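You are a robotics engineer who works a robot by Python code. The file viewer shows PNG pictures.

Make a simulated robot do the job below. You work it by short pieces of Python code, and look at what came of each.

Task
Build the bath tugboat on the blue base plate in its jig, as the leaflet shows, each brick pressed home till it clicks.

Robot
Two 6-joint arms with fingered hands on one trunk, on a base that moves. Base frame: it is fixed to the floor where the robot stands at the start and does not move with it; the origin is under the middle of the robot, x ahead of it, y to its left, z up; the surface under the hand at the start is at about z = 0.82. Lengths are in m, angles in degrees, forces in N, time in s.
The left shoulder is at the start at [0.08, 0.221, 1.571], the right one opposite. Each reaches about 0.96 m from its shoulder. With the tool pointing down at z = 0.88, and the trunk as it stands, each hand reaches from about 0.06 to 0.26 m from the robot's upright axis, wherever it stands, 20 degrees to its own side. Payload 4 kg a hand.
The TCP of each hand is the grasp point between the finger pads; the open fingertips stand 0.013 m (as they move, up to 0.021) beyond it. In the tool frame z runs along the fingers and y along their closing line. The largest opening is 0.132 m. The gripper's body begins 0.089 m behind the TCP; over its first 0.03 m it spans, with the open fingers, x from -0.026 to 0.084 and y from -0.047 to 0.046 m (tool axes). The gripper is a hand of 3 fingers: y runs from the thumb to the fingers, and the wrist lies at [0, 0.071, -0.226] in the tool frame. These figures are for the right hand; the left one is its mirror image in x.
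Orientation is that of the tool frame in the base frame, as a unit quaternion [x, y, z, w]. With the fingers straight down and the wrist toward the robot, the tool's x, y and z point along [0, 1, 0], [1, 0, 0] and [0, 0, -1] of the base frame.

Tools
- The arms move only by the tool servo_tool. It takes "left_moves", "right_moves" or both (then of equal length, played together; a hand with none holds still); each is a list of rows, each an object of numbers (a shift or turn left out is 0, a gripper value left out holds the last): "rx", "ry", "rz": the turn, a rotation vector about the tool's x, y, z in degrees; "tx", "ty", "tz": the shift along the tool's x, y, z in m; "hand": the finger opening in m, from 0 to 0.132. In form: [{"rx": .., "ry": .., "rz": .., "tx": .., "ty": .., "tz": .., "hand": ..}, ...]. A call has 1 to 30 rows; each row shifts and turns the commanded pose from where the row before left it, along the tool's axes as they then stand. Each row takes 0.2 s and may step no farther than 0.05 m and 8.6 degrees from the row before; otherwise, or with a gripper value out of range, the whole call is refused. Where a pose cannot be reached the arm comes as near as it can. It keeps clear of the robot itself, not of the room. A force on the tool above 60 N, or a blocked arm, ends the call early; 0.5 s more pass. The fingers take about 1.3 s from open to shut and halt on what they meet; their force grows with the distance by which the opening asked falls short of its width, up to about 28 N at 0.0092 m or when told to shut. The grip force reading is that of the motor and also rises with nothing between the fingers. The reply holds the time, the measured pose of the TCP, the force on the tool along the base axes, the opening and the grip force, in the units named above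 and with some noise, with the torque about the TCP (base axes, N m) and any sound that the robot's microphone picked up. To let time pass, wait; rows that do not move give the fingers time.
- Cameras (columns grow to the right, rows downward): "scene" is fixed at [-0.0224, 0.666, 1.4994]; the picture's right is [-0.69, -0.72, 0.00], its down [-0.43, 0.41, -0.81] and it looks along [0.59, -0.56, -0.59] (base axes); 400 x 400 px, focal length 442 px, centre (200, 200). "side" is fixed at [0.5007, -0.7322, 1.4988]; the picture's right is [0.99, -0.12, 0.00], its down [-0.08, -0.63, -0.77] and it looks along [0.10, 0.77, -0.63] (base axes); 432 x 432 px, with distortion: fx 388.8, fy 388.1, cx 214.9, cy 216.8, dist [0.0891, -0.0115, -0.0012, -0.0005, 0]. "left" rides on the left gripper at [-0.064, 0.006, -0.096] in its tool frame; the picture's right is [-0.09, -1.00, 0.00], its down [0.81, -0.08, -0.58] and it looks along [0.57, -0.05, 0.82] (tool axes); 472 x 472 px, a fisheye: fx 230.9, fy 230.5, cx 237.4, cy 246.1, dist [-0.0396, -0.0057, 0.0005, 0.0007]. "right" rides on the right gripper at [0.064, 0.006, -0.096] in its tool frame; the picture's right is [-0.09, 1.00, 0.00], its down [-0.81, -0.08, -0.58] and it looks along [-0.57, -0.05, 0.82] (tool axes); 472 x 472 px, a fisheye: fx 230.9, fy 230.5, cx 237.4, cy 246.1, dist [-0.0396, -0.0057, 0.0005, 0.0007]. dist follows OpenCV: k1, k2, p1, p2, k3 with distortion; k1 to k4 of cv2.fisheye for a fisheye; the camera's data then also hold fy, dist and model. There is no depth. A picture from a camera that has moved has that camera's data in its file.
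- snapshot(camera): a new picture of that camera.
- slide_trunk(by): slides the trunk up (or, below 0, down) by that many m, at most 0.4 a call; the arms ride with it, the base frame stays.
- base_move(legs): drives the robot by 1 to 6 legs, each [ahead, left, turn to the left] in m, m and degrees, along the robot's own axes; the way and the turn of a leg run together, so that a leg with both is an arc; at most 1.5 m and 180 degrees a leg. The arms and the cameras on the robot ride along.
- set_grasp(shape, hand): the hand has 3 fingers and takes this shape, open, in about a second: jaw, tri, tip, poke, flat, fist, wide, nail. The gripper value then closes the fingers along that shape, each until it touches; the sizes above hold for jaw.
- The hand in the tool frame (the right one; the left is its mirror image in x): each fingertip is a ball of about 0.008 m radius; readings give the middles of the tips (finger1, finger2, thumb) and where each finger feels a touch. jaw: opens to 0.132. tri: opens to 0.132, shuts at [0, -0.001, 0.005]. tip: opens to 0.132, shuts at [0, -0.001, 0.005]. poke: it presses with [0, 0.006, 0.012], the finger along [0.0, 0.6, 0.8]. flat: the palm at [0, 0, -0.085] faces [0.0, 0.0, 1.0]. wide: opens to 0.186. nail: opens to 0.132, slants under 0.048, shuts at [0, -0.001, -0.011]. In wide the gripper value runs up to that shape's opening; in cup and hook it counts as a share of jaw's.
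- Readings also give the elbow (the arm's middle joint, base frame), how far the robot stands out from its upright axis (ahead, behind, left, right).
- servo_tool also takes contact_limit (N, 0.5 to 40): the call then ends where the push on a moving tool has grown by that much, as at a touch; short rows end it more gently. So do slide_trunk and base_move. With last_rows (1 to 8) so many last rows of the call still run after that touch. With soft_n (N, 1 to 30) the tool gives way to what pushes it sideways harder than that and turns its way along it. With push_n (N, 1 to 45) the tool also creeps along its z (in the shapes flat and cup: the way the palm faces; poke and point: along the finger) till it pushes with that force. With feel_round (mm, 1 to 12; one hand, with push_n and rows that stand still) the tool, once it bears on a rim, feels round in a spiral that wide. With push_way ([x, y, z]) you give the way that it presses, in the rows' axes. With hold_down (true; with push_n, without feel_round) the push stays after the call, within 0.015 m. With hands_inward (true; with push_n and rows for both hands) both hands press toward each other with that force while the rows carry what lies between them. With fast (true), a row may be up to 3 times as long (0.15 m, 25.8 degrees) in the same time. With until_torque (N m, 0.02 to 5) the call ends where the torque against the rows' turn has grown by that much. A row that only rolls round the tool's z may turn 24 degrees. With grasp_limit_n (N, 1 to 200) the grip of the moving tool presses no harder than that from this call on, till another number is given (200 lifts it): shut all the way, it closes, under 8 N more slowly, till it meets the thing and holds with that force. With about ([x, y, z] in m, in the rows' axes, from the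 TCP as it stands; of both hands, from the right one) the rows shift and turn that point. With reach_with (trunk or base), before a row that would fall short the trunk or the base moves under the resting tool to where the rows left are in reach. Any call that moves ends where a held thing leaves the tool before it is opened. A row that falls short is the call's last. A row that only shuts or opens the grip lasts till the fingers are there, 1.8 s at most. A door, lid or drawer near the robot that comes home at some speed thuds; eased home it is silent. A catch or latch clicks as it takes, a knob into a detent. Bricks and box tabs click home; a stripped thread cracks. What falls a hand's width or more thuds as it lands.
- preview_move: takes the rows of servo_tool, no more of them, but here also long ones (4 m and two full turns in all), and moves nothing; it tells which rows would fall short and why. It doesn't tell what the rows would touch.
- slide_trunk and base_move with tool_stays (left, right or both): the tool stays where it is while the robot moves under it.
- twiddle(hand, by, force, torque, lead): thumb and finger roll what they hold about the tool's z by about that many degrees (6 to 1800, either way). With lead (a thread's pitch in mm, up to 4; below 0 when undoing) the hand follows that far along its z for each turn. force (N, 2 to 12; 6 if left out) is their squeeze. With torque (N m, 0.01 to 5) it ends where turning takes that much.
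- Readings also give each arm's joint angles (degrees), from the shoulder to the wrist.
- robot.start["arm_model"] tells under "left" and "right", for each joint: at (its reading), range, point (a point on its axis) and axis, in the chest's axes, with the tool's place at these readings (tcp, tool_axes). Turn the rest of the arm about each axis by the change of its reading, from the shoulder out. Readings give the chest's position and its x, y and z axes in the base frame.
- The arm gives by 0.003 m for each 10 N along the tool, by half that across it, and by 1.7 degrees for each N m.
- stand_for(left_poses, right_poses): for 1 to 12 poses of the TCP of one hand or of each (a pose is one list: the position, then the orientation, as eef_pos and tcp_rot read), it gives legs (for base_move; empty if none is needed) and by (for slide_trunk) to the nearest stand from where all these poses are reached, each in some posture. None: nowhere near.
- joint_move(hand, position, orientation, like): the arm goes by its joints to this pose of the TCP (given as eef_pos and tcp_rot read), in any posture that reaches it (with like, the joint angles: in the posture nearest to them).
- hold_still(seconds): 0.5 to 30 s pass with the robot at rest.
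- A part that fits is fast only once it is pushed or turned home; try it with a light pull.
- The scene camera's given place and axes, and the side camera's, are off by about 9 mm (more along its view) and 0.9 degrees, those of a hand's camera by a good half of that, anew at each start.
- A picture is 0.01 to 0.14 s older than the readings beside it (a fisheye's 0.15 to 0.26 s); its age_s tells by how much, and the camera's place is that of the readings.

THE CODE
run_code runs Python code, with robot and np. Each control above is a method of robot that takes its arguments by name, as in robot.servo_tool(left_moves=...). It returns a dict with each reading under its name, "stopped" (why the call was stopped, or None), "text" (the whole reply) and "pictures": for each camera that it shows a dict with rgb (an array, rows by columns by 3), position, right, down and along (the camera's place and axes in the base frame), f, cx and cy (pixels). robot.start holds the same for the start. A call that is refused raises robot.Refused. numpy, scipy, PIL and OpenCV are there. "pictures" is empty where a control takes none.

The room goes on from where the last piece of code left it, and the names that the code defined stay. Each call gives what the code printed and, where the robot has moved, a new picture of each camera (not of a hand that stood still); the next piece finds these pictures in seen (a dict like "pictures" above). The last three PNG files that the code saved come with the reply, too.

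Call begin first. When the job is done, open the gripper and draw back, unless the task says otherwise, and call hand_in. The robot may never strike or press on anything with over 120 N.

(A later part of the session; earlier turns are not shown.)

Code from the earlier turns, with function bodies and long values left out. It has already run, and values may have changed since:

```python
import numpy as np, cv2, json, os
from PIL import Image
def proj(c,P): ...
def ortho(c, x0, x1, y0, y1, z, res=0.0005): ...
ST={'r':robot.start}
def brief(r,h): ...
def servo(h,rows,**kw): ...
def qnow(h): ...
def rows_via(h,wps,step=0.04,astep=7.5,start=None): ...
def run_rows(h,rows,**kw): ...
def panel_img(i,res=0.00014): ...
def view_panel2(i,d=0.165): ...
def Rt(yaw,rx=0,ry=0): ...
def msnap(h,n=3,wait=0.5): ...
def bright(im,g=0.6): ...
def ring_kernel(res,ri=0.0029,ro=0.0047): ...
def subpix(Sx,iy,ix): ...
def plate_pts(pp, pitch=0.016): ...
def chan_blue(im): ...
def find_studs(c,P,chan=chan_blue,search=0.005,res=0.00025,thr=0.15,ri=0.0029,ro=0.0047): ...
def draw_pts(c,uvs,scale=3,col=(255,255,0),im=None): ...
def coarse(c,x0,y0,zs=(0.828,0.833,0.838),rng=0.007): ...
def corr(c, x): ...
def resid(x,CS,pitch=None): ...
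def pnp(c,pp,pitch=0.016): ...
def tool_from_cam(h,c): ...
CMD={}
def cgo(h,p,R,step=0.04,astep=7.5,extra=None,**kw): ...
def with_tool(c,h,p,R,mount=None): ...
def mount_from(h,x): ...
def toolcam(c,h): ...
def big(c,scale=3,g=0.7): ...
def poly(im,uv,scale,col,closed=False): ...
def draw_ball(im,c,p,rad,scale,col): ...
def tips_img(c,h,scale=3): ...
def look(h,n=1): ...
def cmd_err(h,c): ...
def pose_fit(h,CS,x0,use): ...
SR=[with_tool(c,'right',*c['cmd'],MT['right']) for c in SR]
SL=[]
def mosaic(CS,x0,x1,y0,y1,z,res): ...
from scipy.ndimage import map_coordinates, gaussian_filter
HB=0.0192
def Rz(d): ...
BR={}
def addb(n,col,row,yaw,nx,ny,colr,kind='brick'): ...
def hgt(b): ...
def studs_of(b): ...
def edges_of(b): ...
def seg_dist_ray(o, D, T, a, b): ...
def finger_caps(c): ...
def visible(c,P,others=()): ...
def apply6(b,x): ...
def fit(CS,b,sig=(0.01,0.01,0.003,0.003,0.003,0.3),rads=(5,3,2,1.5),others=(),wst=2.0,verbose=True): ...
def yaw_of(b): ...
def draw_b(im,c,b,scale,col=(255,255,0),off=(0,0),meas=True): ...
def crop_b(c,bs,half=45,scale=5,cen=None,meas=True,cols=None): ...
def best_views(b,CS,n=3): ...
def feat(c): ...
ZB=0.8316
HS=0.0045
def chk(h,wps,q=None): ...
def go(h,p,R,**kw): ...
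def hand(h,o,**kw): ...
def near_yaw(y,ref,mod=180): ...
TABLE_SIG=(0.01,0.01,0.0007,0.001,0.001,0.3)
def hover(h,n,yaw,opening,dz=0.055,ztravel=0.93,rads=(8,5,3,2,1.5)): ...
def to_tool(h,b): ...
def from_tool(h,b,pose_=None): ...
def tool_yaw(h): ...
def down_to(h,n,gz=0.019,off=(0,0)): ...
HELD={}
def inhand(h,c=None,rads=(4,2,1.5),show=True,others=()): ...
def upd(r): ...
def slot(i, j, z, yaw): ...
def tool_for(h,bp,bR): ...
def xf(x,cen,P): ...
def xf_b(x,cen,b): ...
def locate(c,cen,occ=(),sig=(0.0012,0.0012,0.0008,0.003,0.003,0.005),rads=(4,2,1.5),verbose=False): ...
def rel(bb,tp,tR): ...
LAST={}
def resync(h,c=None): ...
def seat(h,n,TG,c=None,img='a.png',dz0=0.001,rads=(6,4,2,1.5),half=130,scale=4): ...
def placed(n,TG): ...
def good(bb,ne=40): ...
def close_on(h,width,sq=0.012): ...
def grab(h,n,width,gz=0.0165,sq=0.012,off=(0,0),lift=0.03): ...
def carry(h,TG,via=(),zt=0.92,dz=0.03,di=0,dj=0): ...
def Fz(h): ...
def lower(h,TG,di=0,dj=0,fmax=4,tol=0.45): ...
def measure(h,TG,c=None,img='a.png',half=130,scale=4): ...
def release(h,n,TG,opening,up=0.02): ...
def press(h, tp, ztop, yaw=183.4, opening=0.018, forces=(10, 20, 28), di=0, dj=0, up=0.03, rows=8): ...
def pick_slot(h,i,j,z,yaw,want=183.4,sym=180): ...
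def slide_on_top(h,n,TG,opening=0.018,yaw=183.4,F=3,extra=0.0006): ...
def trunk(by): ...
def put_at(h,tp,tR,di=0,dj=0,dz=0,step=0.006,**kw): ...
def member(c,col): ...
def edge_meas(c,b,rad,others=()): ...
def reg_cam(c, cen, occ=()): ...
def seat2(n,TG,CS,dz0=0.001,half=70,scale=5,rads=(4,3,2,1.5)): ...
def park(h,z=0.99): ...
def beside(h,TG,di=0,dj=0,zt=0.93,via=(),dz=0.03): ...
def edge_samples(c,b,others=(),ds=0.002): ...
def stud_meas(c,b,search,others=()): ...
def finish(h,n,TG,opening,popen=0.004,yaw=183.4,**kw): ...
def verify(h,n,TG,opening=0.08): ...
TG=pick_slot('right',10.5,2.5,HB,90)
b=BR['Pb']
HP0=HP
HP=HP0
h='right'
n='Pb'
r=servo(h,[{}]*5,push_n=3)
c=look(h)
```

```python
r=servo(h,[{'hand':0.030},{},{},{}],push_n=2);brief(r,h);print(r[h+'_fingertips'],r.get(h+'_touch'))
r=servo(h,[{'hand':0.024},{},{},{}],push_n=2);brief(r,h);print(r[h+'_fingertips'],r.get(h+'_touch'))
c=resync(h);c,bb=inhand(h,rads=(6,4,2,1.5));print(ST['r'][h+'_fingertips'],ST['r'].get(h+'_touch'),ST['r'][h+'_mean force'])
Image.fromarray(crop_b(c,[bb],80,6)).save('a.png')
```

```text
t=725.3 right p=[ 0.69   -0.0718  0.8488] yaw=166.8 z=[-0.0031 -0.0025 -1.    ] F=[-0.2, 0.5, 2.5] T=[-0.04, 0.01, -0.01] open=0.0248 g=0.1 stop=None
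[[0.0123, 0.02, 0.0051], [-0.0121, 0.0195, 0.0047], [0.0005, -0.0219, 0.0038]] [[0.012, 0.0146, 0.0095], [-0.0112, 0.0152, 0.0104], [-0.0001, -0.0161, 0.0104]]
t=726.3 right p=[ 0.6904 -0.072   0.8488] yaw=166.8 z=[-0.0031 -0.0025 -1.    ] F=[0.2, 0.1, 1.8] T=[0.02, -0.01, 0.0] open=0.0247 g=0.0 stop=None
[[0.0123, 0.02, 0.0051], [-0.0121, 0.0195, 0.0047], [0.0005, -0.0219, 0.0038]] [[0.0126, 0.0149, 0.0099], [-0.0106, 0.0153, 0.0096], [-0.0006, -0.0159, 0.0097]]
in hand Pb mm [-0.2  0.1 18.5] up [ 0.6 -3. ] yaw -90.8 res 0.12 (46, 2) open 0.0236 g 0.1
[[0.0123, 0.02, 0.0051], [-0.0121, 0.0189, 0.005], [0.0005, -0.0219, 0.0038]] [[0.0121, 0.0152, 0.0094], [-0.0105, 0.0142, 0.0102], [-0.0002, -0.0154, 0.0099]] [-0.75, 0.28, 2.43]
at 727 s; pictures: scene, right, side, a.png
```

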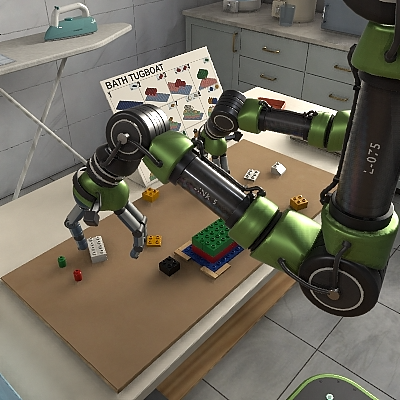

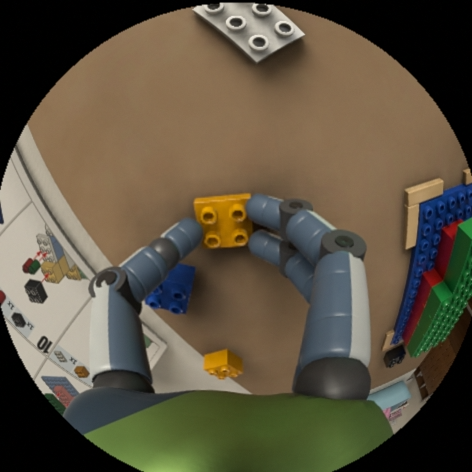

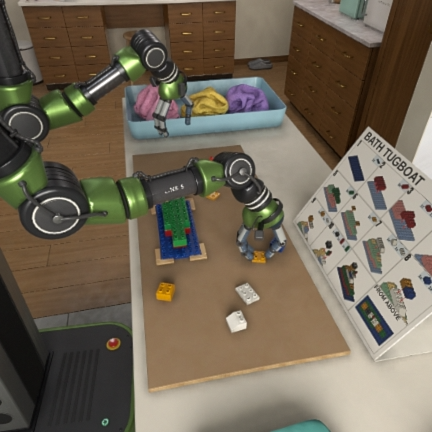

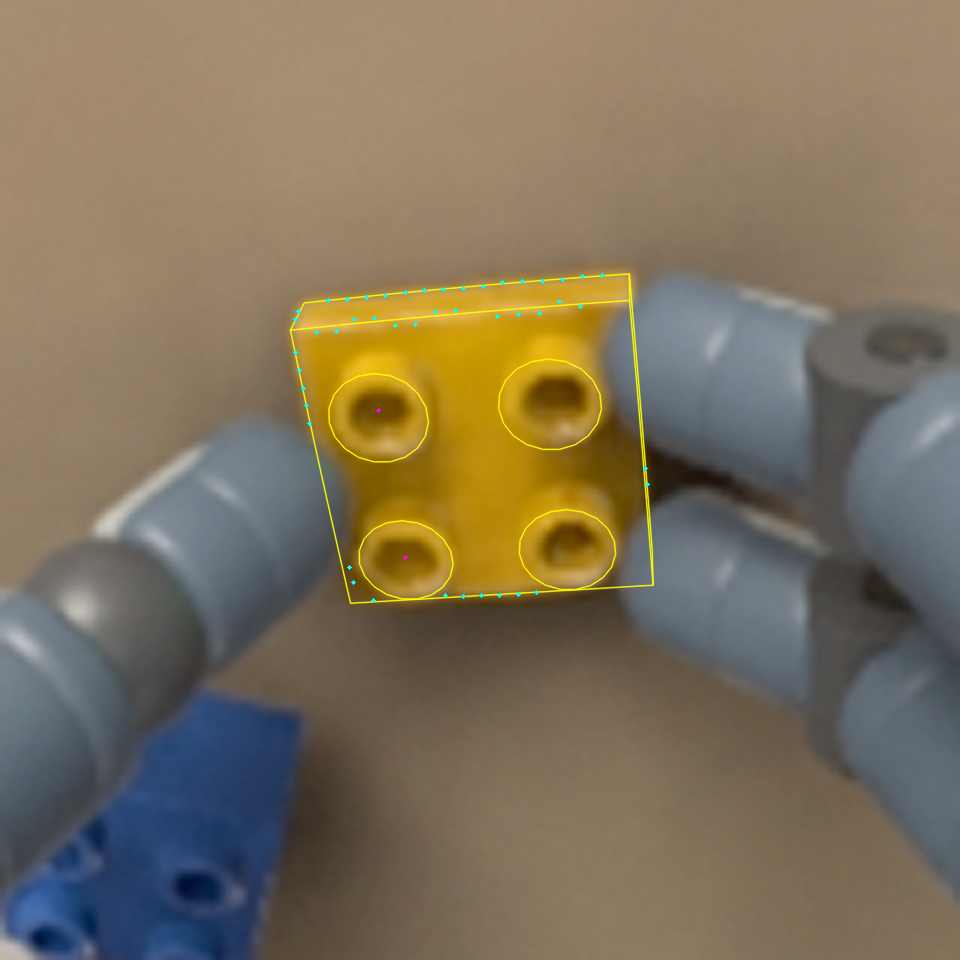

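```python
r=servo(h,[{'tz':-0.001}]);hand(h,0.046)
r=servo(h,[{'tz':-0.01}]*6);resync(h)
r=upd(robot.set_grasp(shape='nail',hand=h));r=hand(h,0.042);print(r[h+'_fingertips'],r[h+'_opening'])
b=BR[n];go(h,[b['p'][0],b['p'][1],ZB+0.03],Rt(180+yaw_of(b)),step=0.01)
c=look(h);BR[n]=fit([c],b,TABLE_SIG,rads=(6,4,2,1.5))
c=down_to(h,n,0.006);HELD[h]=to_tool(h,BR[n])
r=servo(h,[{}]*6,push_n=3);brief(r,h);print(r[h+'_fingertips'],r.get(h+'_touch'))
c=resync(h);c=look(h);BR[n]=fit([c],BR[n],(0.01,0.01,0.003,0.001,0.001,0.3),rads=(6,4,2,1.5));HELD[h]=to_tool(h,BR[n]);print(HELD[h]['p']*1000,ST['r'][h+'_mean force'])
Image.fromarray(crop_b(c,[BR[n]],100,5)).save('a.png')
```

```text
[[0.0115, 0.0297, -0.0096], [-0.0126, 0.029, -0.01], [0.0001, -0.0302, -0.0122]] 0.0416
Pb [ 0.6914 -0.0723  0.8303] yaw -13.2 up [ 0. -0.] res 0.13 (70, 4)
t=737.5 right p=[ 0.6918 -0.0718  0.8364] yaw=166.8 z=[-0.0031 -0.0025 -1.    ] F=[-0.2, -0.3, 0.3] T=[-0.03, 0.02, -0.02] open=0.0415 g=0.2 stop=None
Pb [ 0.6908 -0.0728  0.8306] yaw -13.5 up [ 0. -0.] res 0.10 (71, 4)
in tool mm [0.6798 0.4632 5.7262]
t=739.5 right p=[ 0.6916 -0.0711  0.8298] yaw=166.8 z=[ 0.0012 -0.0016 -1.    ] F=[0.7, 0.5, 3.1] T=[0.0, -0.07, 0.04] open=0.0415 g=0.1 stop=None
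[[0.0115, 0.0297, -0.0096], [-0.0126, 0.0287, -0.0097], [0.0001, -0.0302, -0.0122]] [None, None, [-0.0001, -0.0286, -0.0013]]
Pb [ 0.6905 -0.0722  0.8303] yaw -13.6 up [ 0. -0.] res 0.12 (70, 4)
[ 0.9314  0.7272 -0.0306] [-0.51, -0.09, 3.92]
at 741 s; pictures: scene, right, side, a.png
```

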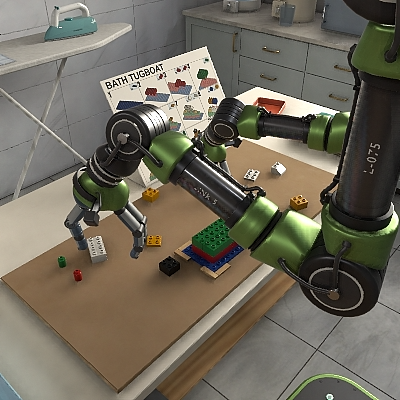

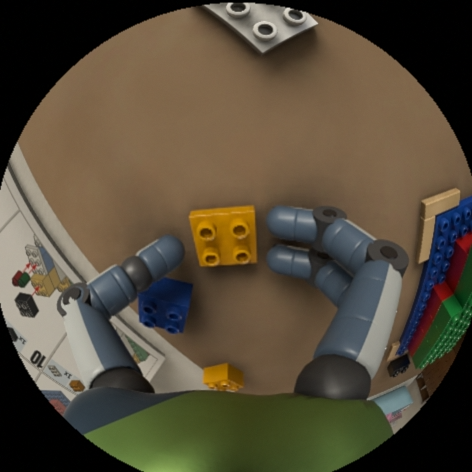

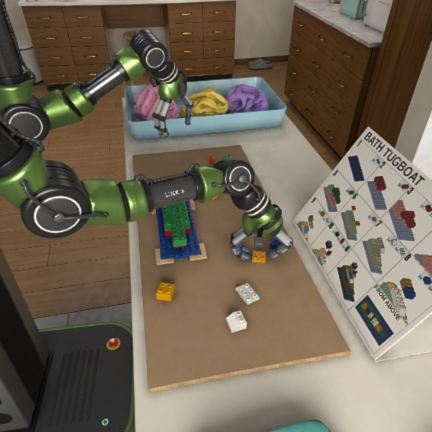

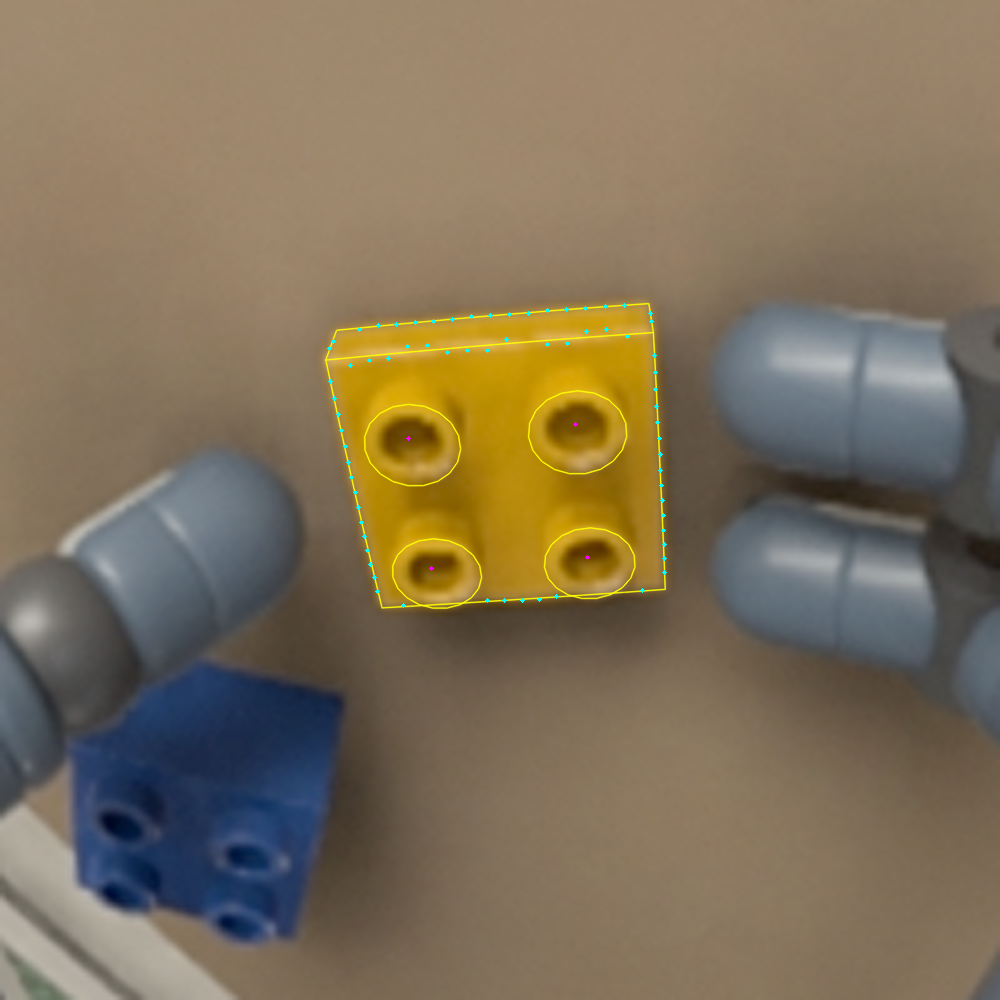

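```python
r=servo(h,[{'hand':0.0},{},{},{}],push_n=3,grasp_limit_n=5);brief(r,h);print(r[h+'_fingertips'],r.get(h+'_touch'))
r=servo(h,[{}]*5,push_n=3);brief(r,h);print(r[h+'_fingertips'],r.get(h+'_touch'))
c=resync(h);c,bb=inhand(h,rads=(6,4,2,1.5));print(ST['r'][h+'_fingertips'],ST['r'].get(h+'_touch'),ST['r'][h+'_mean force'])
Image.fromarray(crop_b(c,[bb],100,5)).save('a.png')
```

```text
t=742.3 right p=[ 0.6918 -0.0711  0.8303] yaw=166.9 z=[ 0.0012 -0.0016 -1.    ] F=[1.1, 0.1, 2.2] T=[0.0, -0.01, -0.01] open=0.0266 g=4.9 stop=None
[[0.0117, 0.0199, -0.0113], [-0.0118, 0.0191, -0.0113], [0.0006, -0.0224, -0.0129]] [[0.0119, 0.0139, -0.0089], [-0.0103, 0.0136, -0.0079], [0.0, -0.0175, -0.0075]]
t=743.5 right p=[ 0.6917 -0.0711  0.8302] yaw=166.9 z=[ 0.0025 -0.0031 -1.    ] F=[1.3, 0.2, 2.6] T=[0.0, 0.01, 0.02] open=0.0266 g=5.4 stop=None
[[0.0117, 0.0199, -0.0113], [-0.0118, 0.0191, -0.0113], [0.0006, -0.0224, -0.0129]] [[0.0118, 0.0141, -0.008], [-0.0107, 0.0137, -0.0079], [-0.0001, -0.0185, -0.0079]]
in hand Pb mm [ 0.7 -1.7  0.5] up [ 1.  -2.3] yaw -90.1 res 0.15 (42, 4) open 0.0266 g 4.8
[[0.0117, 0.0199, -0.0113], [-0.0118, 0.0191, -0.0113], [0.0006, -0.0224, -0.0129]] [[0.012, 0.0143, -0.0075], [-0.0115, 0.0135, -0.0072], [0.0, -0.0184, -0.008]] [1.61, 0.21, 2.62]
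at 745 s; pictures: scene, right, side, a.png
```

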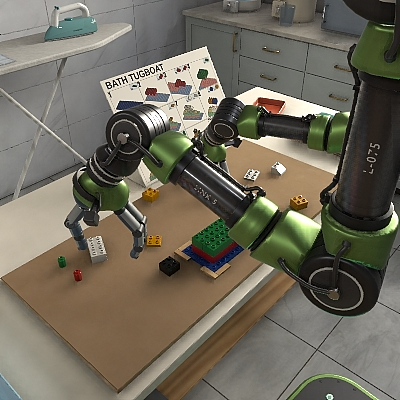

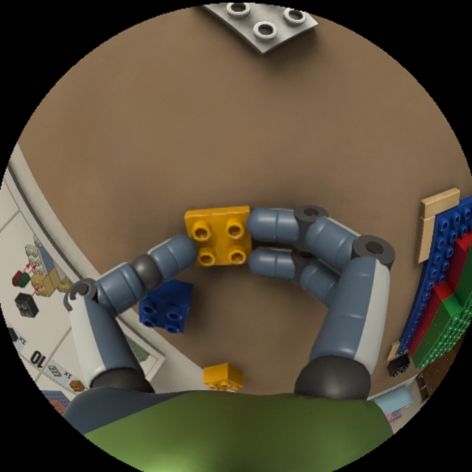

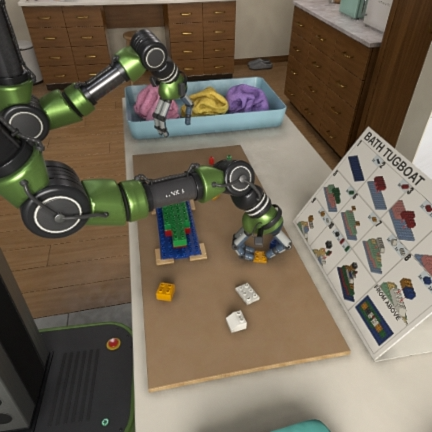

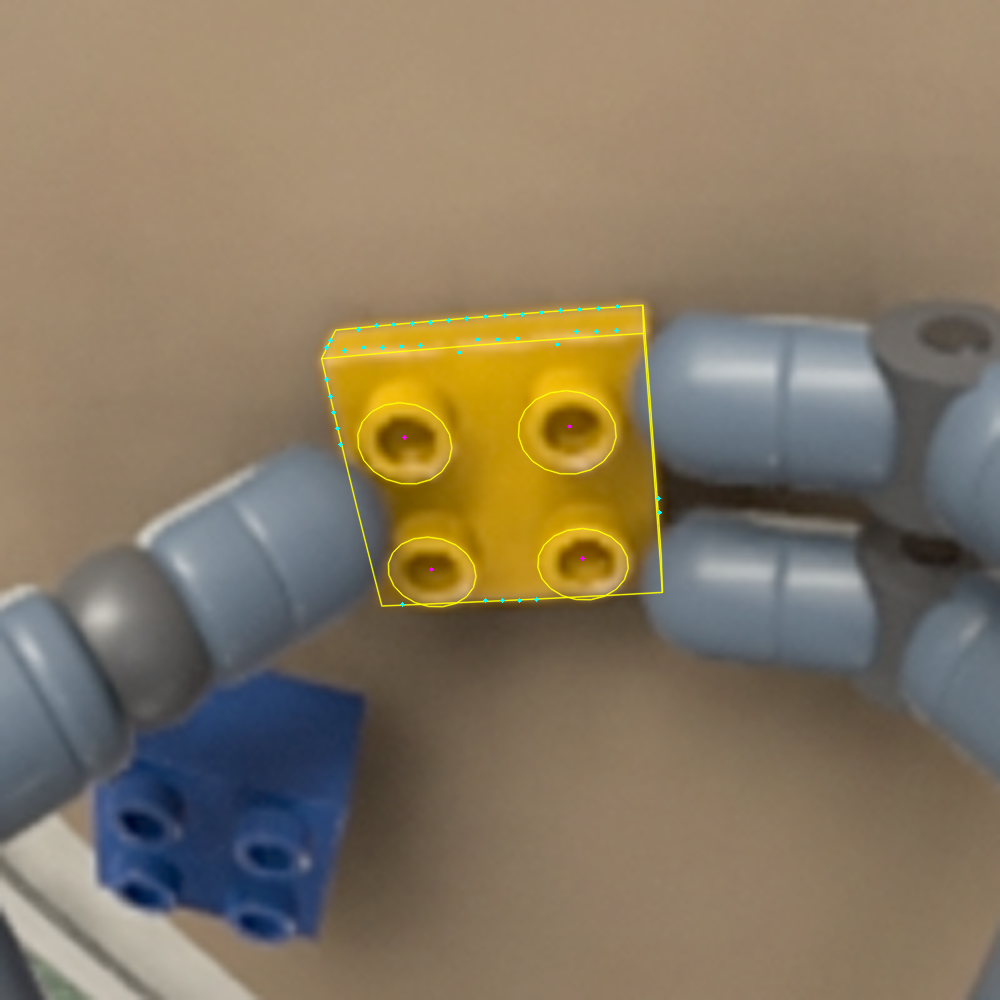

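```python
r=servo(h,[{'tz':-0.003},{'tz':-0.005},{'tz':-0.004}]);brief(r,h)
c=resync(h);c,bb=inhand(h,rads=(6,4,2,1.5));print(bb['p'],ST['r'][h+'_fingertips'],ST['r'].get(h+'_touch'),ST['r'][h+'_mean force'])
Image.fromarray(crop_b(c,[bb],100,5)).save('a.png')
```

```text
t=745.6 right p=[ 0.6916 -0.0721  0.8418] yaw=166.8 z=[-0.0003 -0.0028 -1.    ] F=[-0.6, 0.1, -0.1] T=[-0.01, -0.01, -0.01] open=0.0221 g=5.1 stop=None
in hand Pb mm [1.4 1.2 1.8] up [ 1.7 -1.1] yaw -93.0 res 0.20 (22, 0) open 0.0069 g 0.1
[ 0.6898 -0.0723  0.8401] [[0.0125, 0.0101, -0.0106], [-0.0124, 0.0095, -0.0114], [0.0004, -0.015, -0.0122]] None [0.28, -0.26, 0.33]
at 747 s; pictures: scene, right, side, a.png
```

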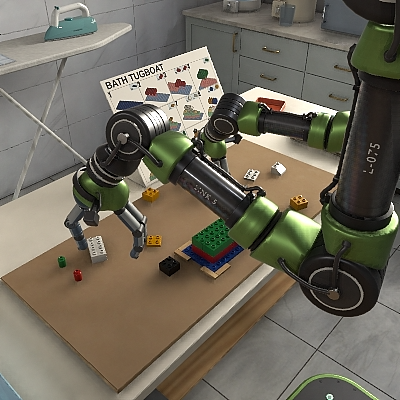

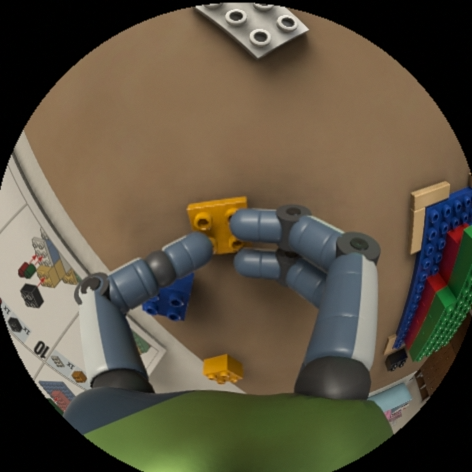

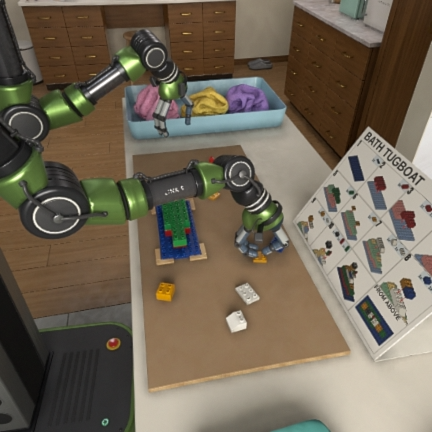

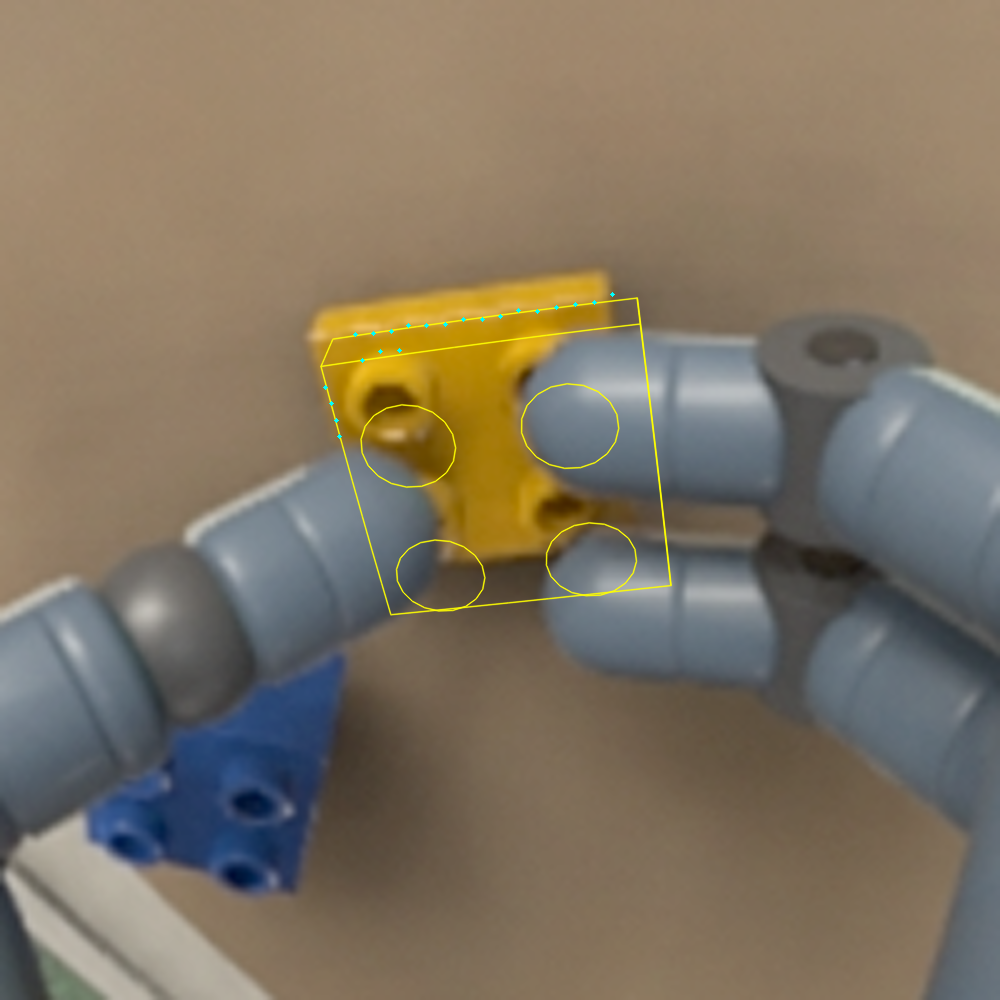

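```python
r=servo(h,[{'tz':-0.01},{'tz':-0.01}]);r=servo(h,[{'hand':0.046}],grasp_limit_n=200);resync(h)
c=look(h);BR[n]=fit([c],BR[n],TABLE_SIG,rads=(8,6,4,2,1.5));BR['B']=fit([c],BR['B'],TABLE_SIG,rads=(6,4,2,1.5))
go(h,[0.72,-0.11,0.89],Rt(170),step=0.015);c=look(h)
def edge_pts(c,ys,x0,x1,z=ZB):
    xs=np.arange(x0,x1,0.0002);o=[]
    for y in ys:
        P=np.stack([xs,np.full_like(xs,y),np.full_like(xs,z)],1)
        if not visible(c,P).all(): continue
        uv=proj(c,P);v=map_coordinates(c['rgb'][...,2].astype(float),[uv[:,1],uv[:,0]],order=1);g=np.gradient(gaussian_filter(v,3));o.append((y,xs[g.argmax()]))
    return np.array(o)
E=edge_pts(c,np.arange(-0.25,-0.0,0.01),0.765,0.81);print(E.T)
for cc in (SR[0],SR[1],SR[2],SL[1],SL[2]):
    e=edge_pts(cc,np.arange(cc['position'][1]-0.1,cc['position'][1]+0.1,0.03),0.745,0.81);print(e.T)
Image.fromarray(bright(ortho(c,0.64,0.86,-0.25,0.05,ZB,0.0003),0.8)).save('a.png')
```

```text
[stopped in row 1 (right hand)] the held thing left the tool; the commanded pose is now the measured one
Pb [ 0.6933 -0.072   0.8303] yaw -10.9 up [ 0. -0.] res 0.12 (72, 4)
B [ 0.7468 -0.0391  0.8303] yaw -35.8 up [ 0. -0.] res 0.13 (52, 2)
[[-0.25   -0.24   -0.23   -0.22   -0.21   -0.2    -0.19   -0.18   -0.17   -0.16   -0.15   -0.14   -0.13   -0.12   -0.11   -0.1    -0.04   -0.03   -0.02
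  -0.01  ]
 [ 0.8032  0.8024  0.8016  0.801   0.8002  0.7994  0.7988  0.7982  0.7972  0.7964  0.7958  0.7954  0.7942  0.7934  0.7928  0.792   0.7876  0.7868  0.7862
   0.7854]]
[[-0.0991 -0.0691 -0.0391 -0.0091  0.0209  0.0509  0.0809]
 [ 0.7884  0.7866  0.7846  0.7826  0.7808  0.7786  0.777 ]]
[[-0.2022 -0.1722 -0.1422 -0.1122 -0.0822 -0.0522 -0.0222]
 [ 0.7974  0.7958  0.7936  0.791   0.7896  0.7878  0.7858]]
[[-0.3522 -0.3222 -0.2922 -0.2622 -0.2322 -0.2022 -0.1722]
 [ 0.7614  0.8048  0.8032  0.801   0.799   0.7968  0.7954]]
[[0.1479 0.1779 0.2079 0.2379 0.2679 0.2979 0.3279]
 [0.7712 0.7692 0.767  0.7644 0.7622 0.76   0.7578]]
[[0.2699 0.2999 0.3299 0.3599 0.3899 0.4199 0.4499]
 [0.763  0.7608 0.7586 0.756  0.754  0.7518 0.7496]]
at 752 s; pictures: scene, right, side, a.png
```

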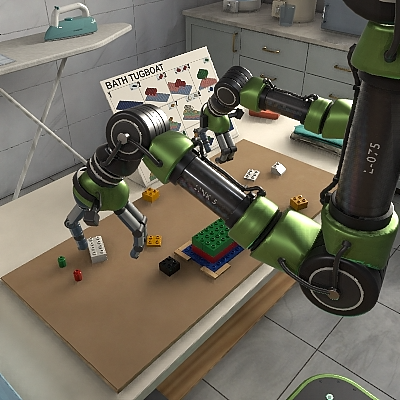

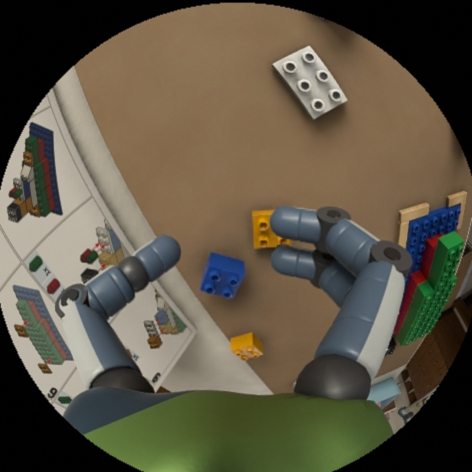

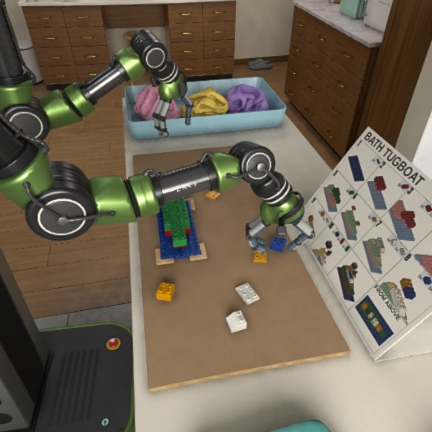

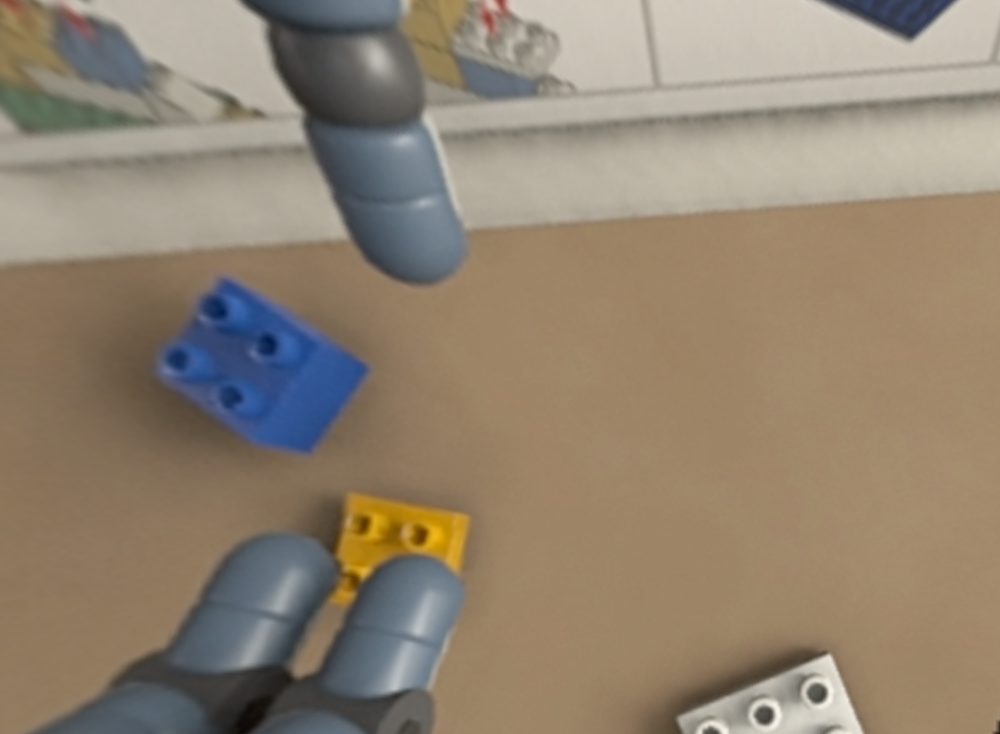

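```python
go(h,[0.69,-0.11,0.92],Rt(140));r=upd(robot.set_grasp(shape='jaw',hand=h))
go(h,[0.69,-0.09,0.90],Rt(100),extra={'hand':0.044})
c=hover(h,n,79.1,0.044,dz=0.04,ztravel=0.885);print(qnow(h))
BR['WP']=fit([c],BR['WP'],TABLE_SIG)
def edge_pts_y(c,xs,y0,y1,z=ZB):
    ys=np.arange(y0,y1,-0.0002);o=[]
    for x in xs:
        P=np.stack([np.full_like(ys,x),ys,np.full_like(ys,z)],1)
        if not visible(c,P).all(): continue
        uv=proj(c,P);v=map_coordinates(c['rgb'][...,2].astype(float),[uv[:,1],uv[:,0]],order=1);g=np.gradient(gaussian_filter(v,3));o.append((x,ys[g.argmax()]))
    return np.array(o)
for cc in SR[2:]: print(edge_pts_y(cc,np.arange(0.5,0.8,0.04),-0.32,-0.39).T)
```

```text
cmd err (array([-1.3,  0.3,  0.2]), array([-0.04, -0.15, -0.04]))
Pb [ 0.695  -0.073   0.8299] yaw -11.0 up [-0. -0.] res 0.22 (73, 4)
[ -22.3   33.5    0.    50.5  -34.1 -105.5  -59.7]
WP [ 0.6426 -0.1825  0.8304] yaw 112.2 up [-0.  0.] res 0.08 (104, 6)
[[ 0.74    0.78  ]
 [-0.342  -0.3396]]
[[ 0.62    0.66    0.7     0.74    0.78  ]
 [-0.3506 -0.348  -0.3454 -0.3428 -0.3404]]
[]
at 758 s; pictures: scene, right, side, a.png
```

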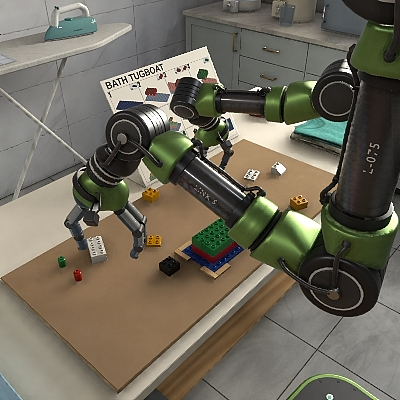

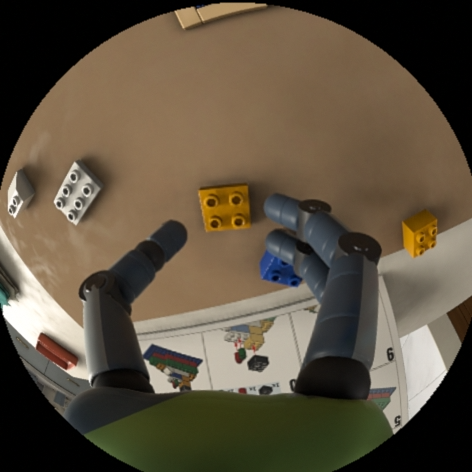

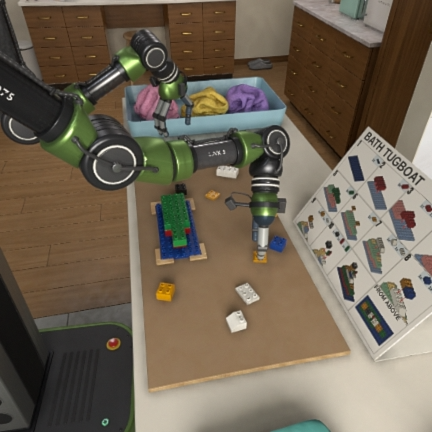

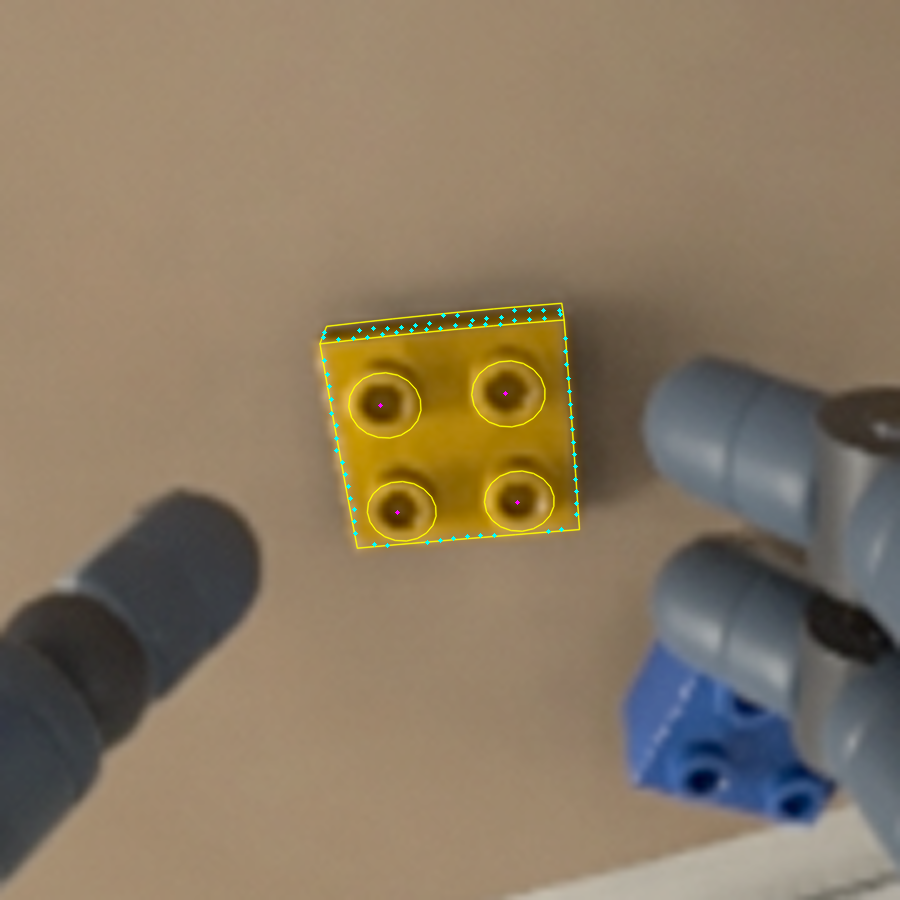

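```python
hand(h,0.039)
c=down_to(h,n,0.0168);HELD[h]=to_tool(h,BR[n])
r=servo(h,[{'hand':0.030},{},{}]);brief(r,h);print(r[h+'_fingertips'],r.get(h+'_touch'))
def drive(h,segs,step=0.006):
    # segs: (length along tool -y, yaw change)
    p,R=CMD[h];yaw=tool_yaw(h);wps=[]
    for L,dy in segs:
        m=max(1,int(np.ceil(max(L/step,abs(dy)/4))))
        for k in range(m):
            a=np.radians(yaw+dy/m/2);p=p-np.array([np.cos(a),np.sin(a),0])*L/m;yaw+=dy/m;wps.append((p,Rt(yaw)))
    assert chk(h,wps[::3]+wps[-1:])
    r=run_rows(h,rows_via(h,wps,start=CMD[h]));assert not r['stopped'],r['stopped'];CMD[h]=wps[-1];brief(r,h)
def on_board(h,n,img=True):
    c=look(h);b0=from_tool(h,HELD[h]);b0['R']=Rz(yaw_of(b0));bb=fit([c],b0,(0.01,0.01,0.002,0.001,0.001,0.3),rads=(8,5,3,2,1.5));BR[n]=bb;HELD[h]=to_tool(h,bb);print('in tool',HELD[h]['p']*1000,yaw_of(HELD[h]))
    if img: Image.fromarray(crop_b(c,[bb],100,5)).save('a.png')
    return c
drive(h,[(0.008,0),(0.035,18)]);c=on_board(h,n)
```

```text
t=761.1 right p=[ 0.694  -0.0724  0.8463] yaw=79.1 z=[ 0.002  -0.0002 -1.    ] F=[-0.4, 0.5, 1.7] T=[0.05, 0.05, 0.01] open=0.0392 g=0.1 stop=None
Pb [ 0.694  -0.0737  0.8294] yaw -10.9 up [ 0. -0.] res 0.17 (72, 4)
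in tool mm [ 0.863  -0.9413 17.2804]
t=763.2 right p=[ 0.6941 -0.0729  0.8468] yaw=79.1 z=[ 0.002  -0.0002 -1.    ] F=[0.1, 1.0, 5.3] T=[0.07, -0.01, 0.02] open=0.028 g=0.6 stop=None
[[0.0122, 0.0203, 0.0045], [-0.0119, 0.0213, 0.0045], [-0.0003, -0.0208, 0.0034]] [[0.0115, 0.0149, 0.0091], [-0.0124, 0.0163, 0.0092], [0.0003, -0.0149, 0.0095]]
   [stopped in row 4 (right hand)] the held thing left the tool; the commanded pose is now the measured one
STOPPED stopped in row 4 (right hand): the held thing left the tool; the commanded pose is now the measured one
Traceback (most recent call last):
  File "code95", line 18, in <module>
    drive(h,[(0.008,0),(0.035,18)]);c=on_board(h,n)
    ~~~~~^^^^^^^^^^^^^^^^^^^^^^^^^^
  File "code95", line 13, in drive
    r=run_rows(h,rows_via(h,wps,start=CMD[h]));assert not r['stopped'],r['stopped'];CMD[h]=wps[-1];brief(r,h)
                                                      ^^^^^^^^^^^^^^^^
AssertionError: stopped in row 4 (right hand): the held thing left the tool; the commanded pose is now the measured one
at 764 s; pictures: scene, right, side
```

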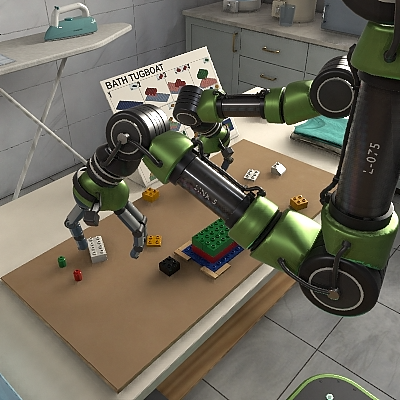

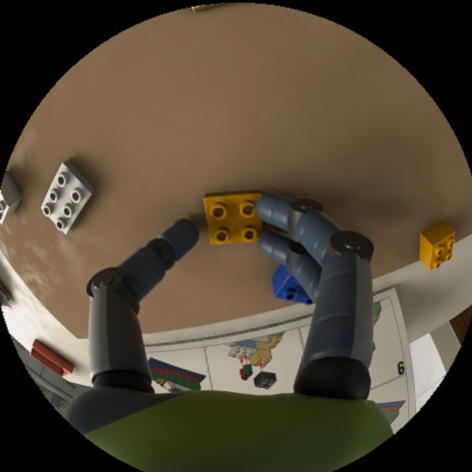

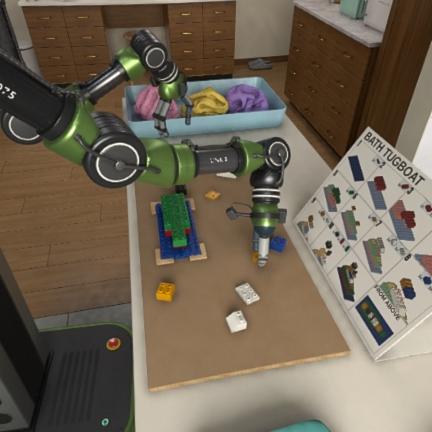

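```python
resync(h);brief(ST['r'],h);print(ST['r'][h+'_fingertips'],ST['r'].get(h+'_touch'),ST['r'][h+'_mean force'])
HELD[h]['p']=HELD[h]['p']+np.array([0,0.005,0])
c=on_board(h,n)
```

```text
t=764.8 right p=[ 0.6941 -0.0775  0.849 ] yaw=78.9 z=[ 0.0066  0.0054 -1.    ] F=[0.2, 1.5, 2.1] T=[0.06, 0.03, -0.01] open=0.0292 g=0.0 stop=None
[[0.0114, 0.023, 0.0049], [-0.0119, 0.0228, 0.0049], [0.0001, -0.0245, 0.0048]] [[0.0123, 0.0184, 0.0096], [-0.0111, 0.0178, 0.0103], None] [0.11, 1.51, 1.58]
Pb [ 0.6956 -0.0756  0.8285] yaw -11.2 up [ 0. -0.] res 0.26 (41, 3)
in tool [-1.2219  1.9452 20.5479] -179.9604105567519
at 765 s; pictures: scene, side, a.png
```

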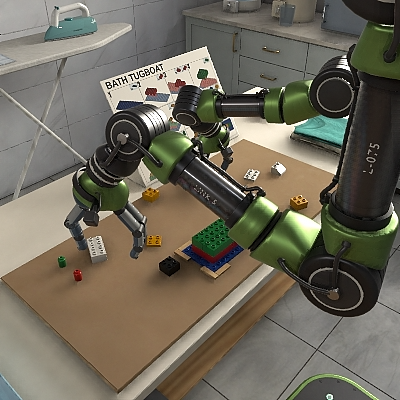

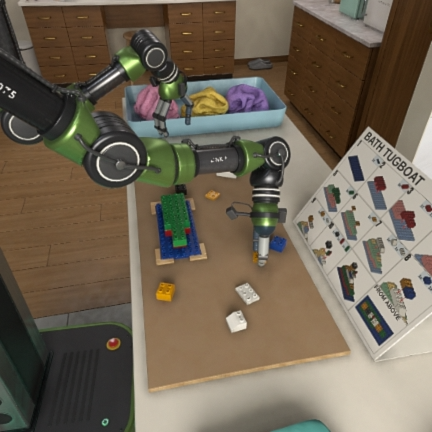

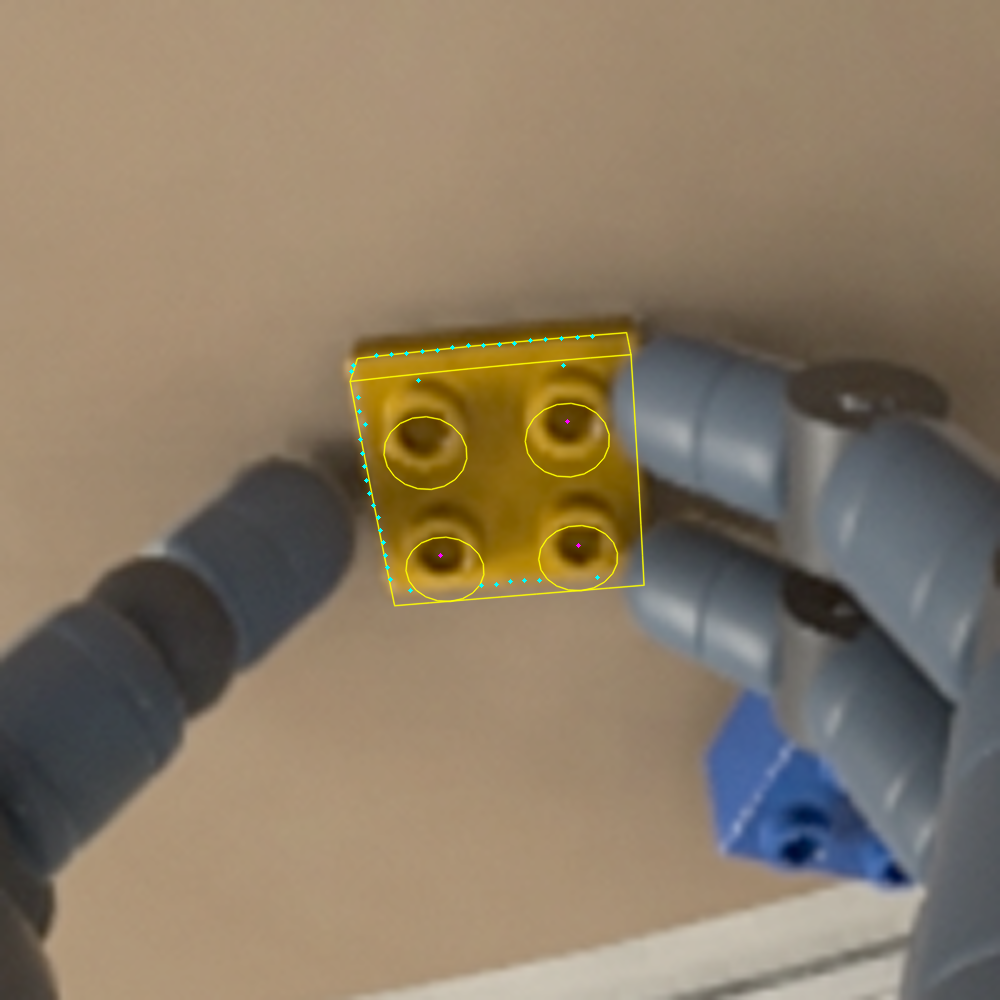

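```python
r=hand(h,0.050);r=servo(h,[{'tz':-0.006}]);resync(h)
c=look(h);BR[n]=fit([c],BR[n],(0.01,0.01,0.002,0.001,0.001,0.3),rads=(8,5,3,2,1.5))
c=down_to(h,n,0.0175,off=(0,-0.006));HELD[h]=to_tool(h,BR[n]);print(ST['r'][h+'_mean force'])
drive(h,[(0.012,0)],step=0.003);c=on_board(h,n);print(ST['r'][h+'_mean force'],ST['r'].get(h+'_touch'))
drive(h,[(0.035,18)],step=0.004);c=on_board(h,n);print(ST['r'][h+'_mean force'],ST['r'].get(h+'_touch'))
```

```text
Pb [ 0.694  -0.0748  0.8291] yaw -11.8 up [-0. -0.] res 0.20 (74, 4)
t=768.9 right p=[ 0.6932 -0.0807  0.8457] yaw=78.4 z=[ 0.0024  0.0038 -1.    ] F=[-0.4, 0.0, 0.1] T=[0.02, 0.02, 0.04] open=0.0499 g=0.0 stop=None
Pb [ 0.6934 -0.0749  0.8292] yaw -11.9 up [-0. -0.] res 0.21 (72, 4)
in tool mm [ 0.5977  5.8575 17.4432]
[-0.07, -0.27, 0.4]
t=770.7 right p=[ 0.6904 -0.092   0.8465] yaw=78.4 z=[ 0.0024  0.0038 -1.    ] F=[-0.9, 1.4, 1.8] T=[-0.01, 0.0, 0.0] open=0.05 g=0.0 stop=None
Pb [ 0.6939 -0.0834  0.8306] yaw -9.8 up [ 0. -0.] res 0.13 (43, 0)
in tool [-1.6618  9.6155 16.0096] 177.97210718866063
[0.58, 0.7, 1.96] [None, [-0.0093, 0.0335, 0.0154], [0.0036, -0.0373, 0.0139]]
t=774.2 right p=[ 0.6882 -0.127   0.847 ] yaw=96.5 z=[-0.0021  0.0019 -1.    ] F=[0.0, -0.3, 1.2] T=[0.01, -0.02, 0.01] open=0.0502 g=0.2 stop=None
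Pb [ 0.6881 -0.1175  0.8291] yaw 6.6 up [ 0. -0.] res 0.19 (63, 4)
in tool [-0.5928  9.7323 17.5057] 179.6192458617302
[0.99, 0.04, 1.02] [None, [-0.0128, 0.0333, 0.0148], None]
at 775 s; pictures: scene, right, side, a.png
```

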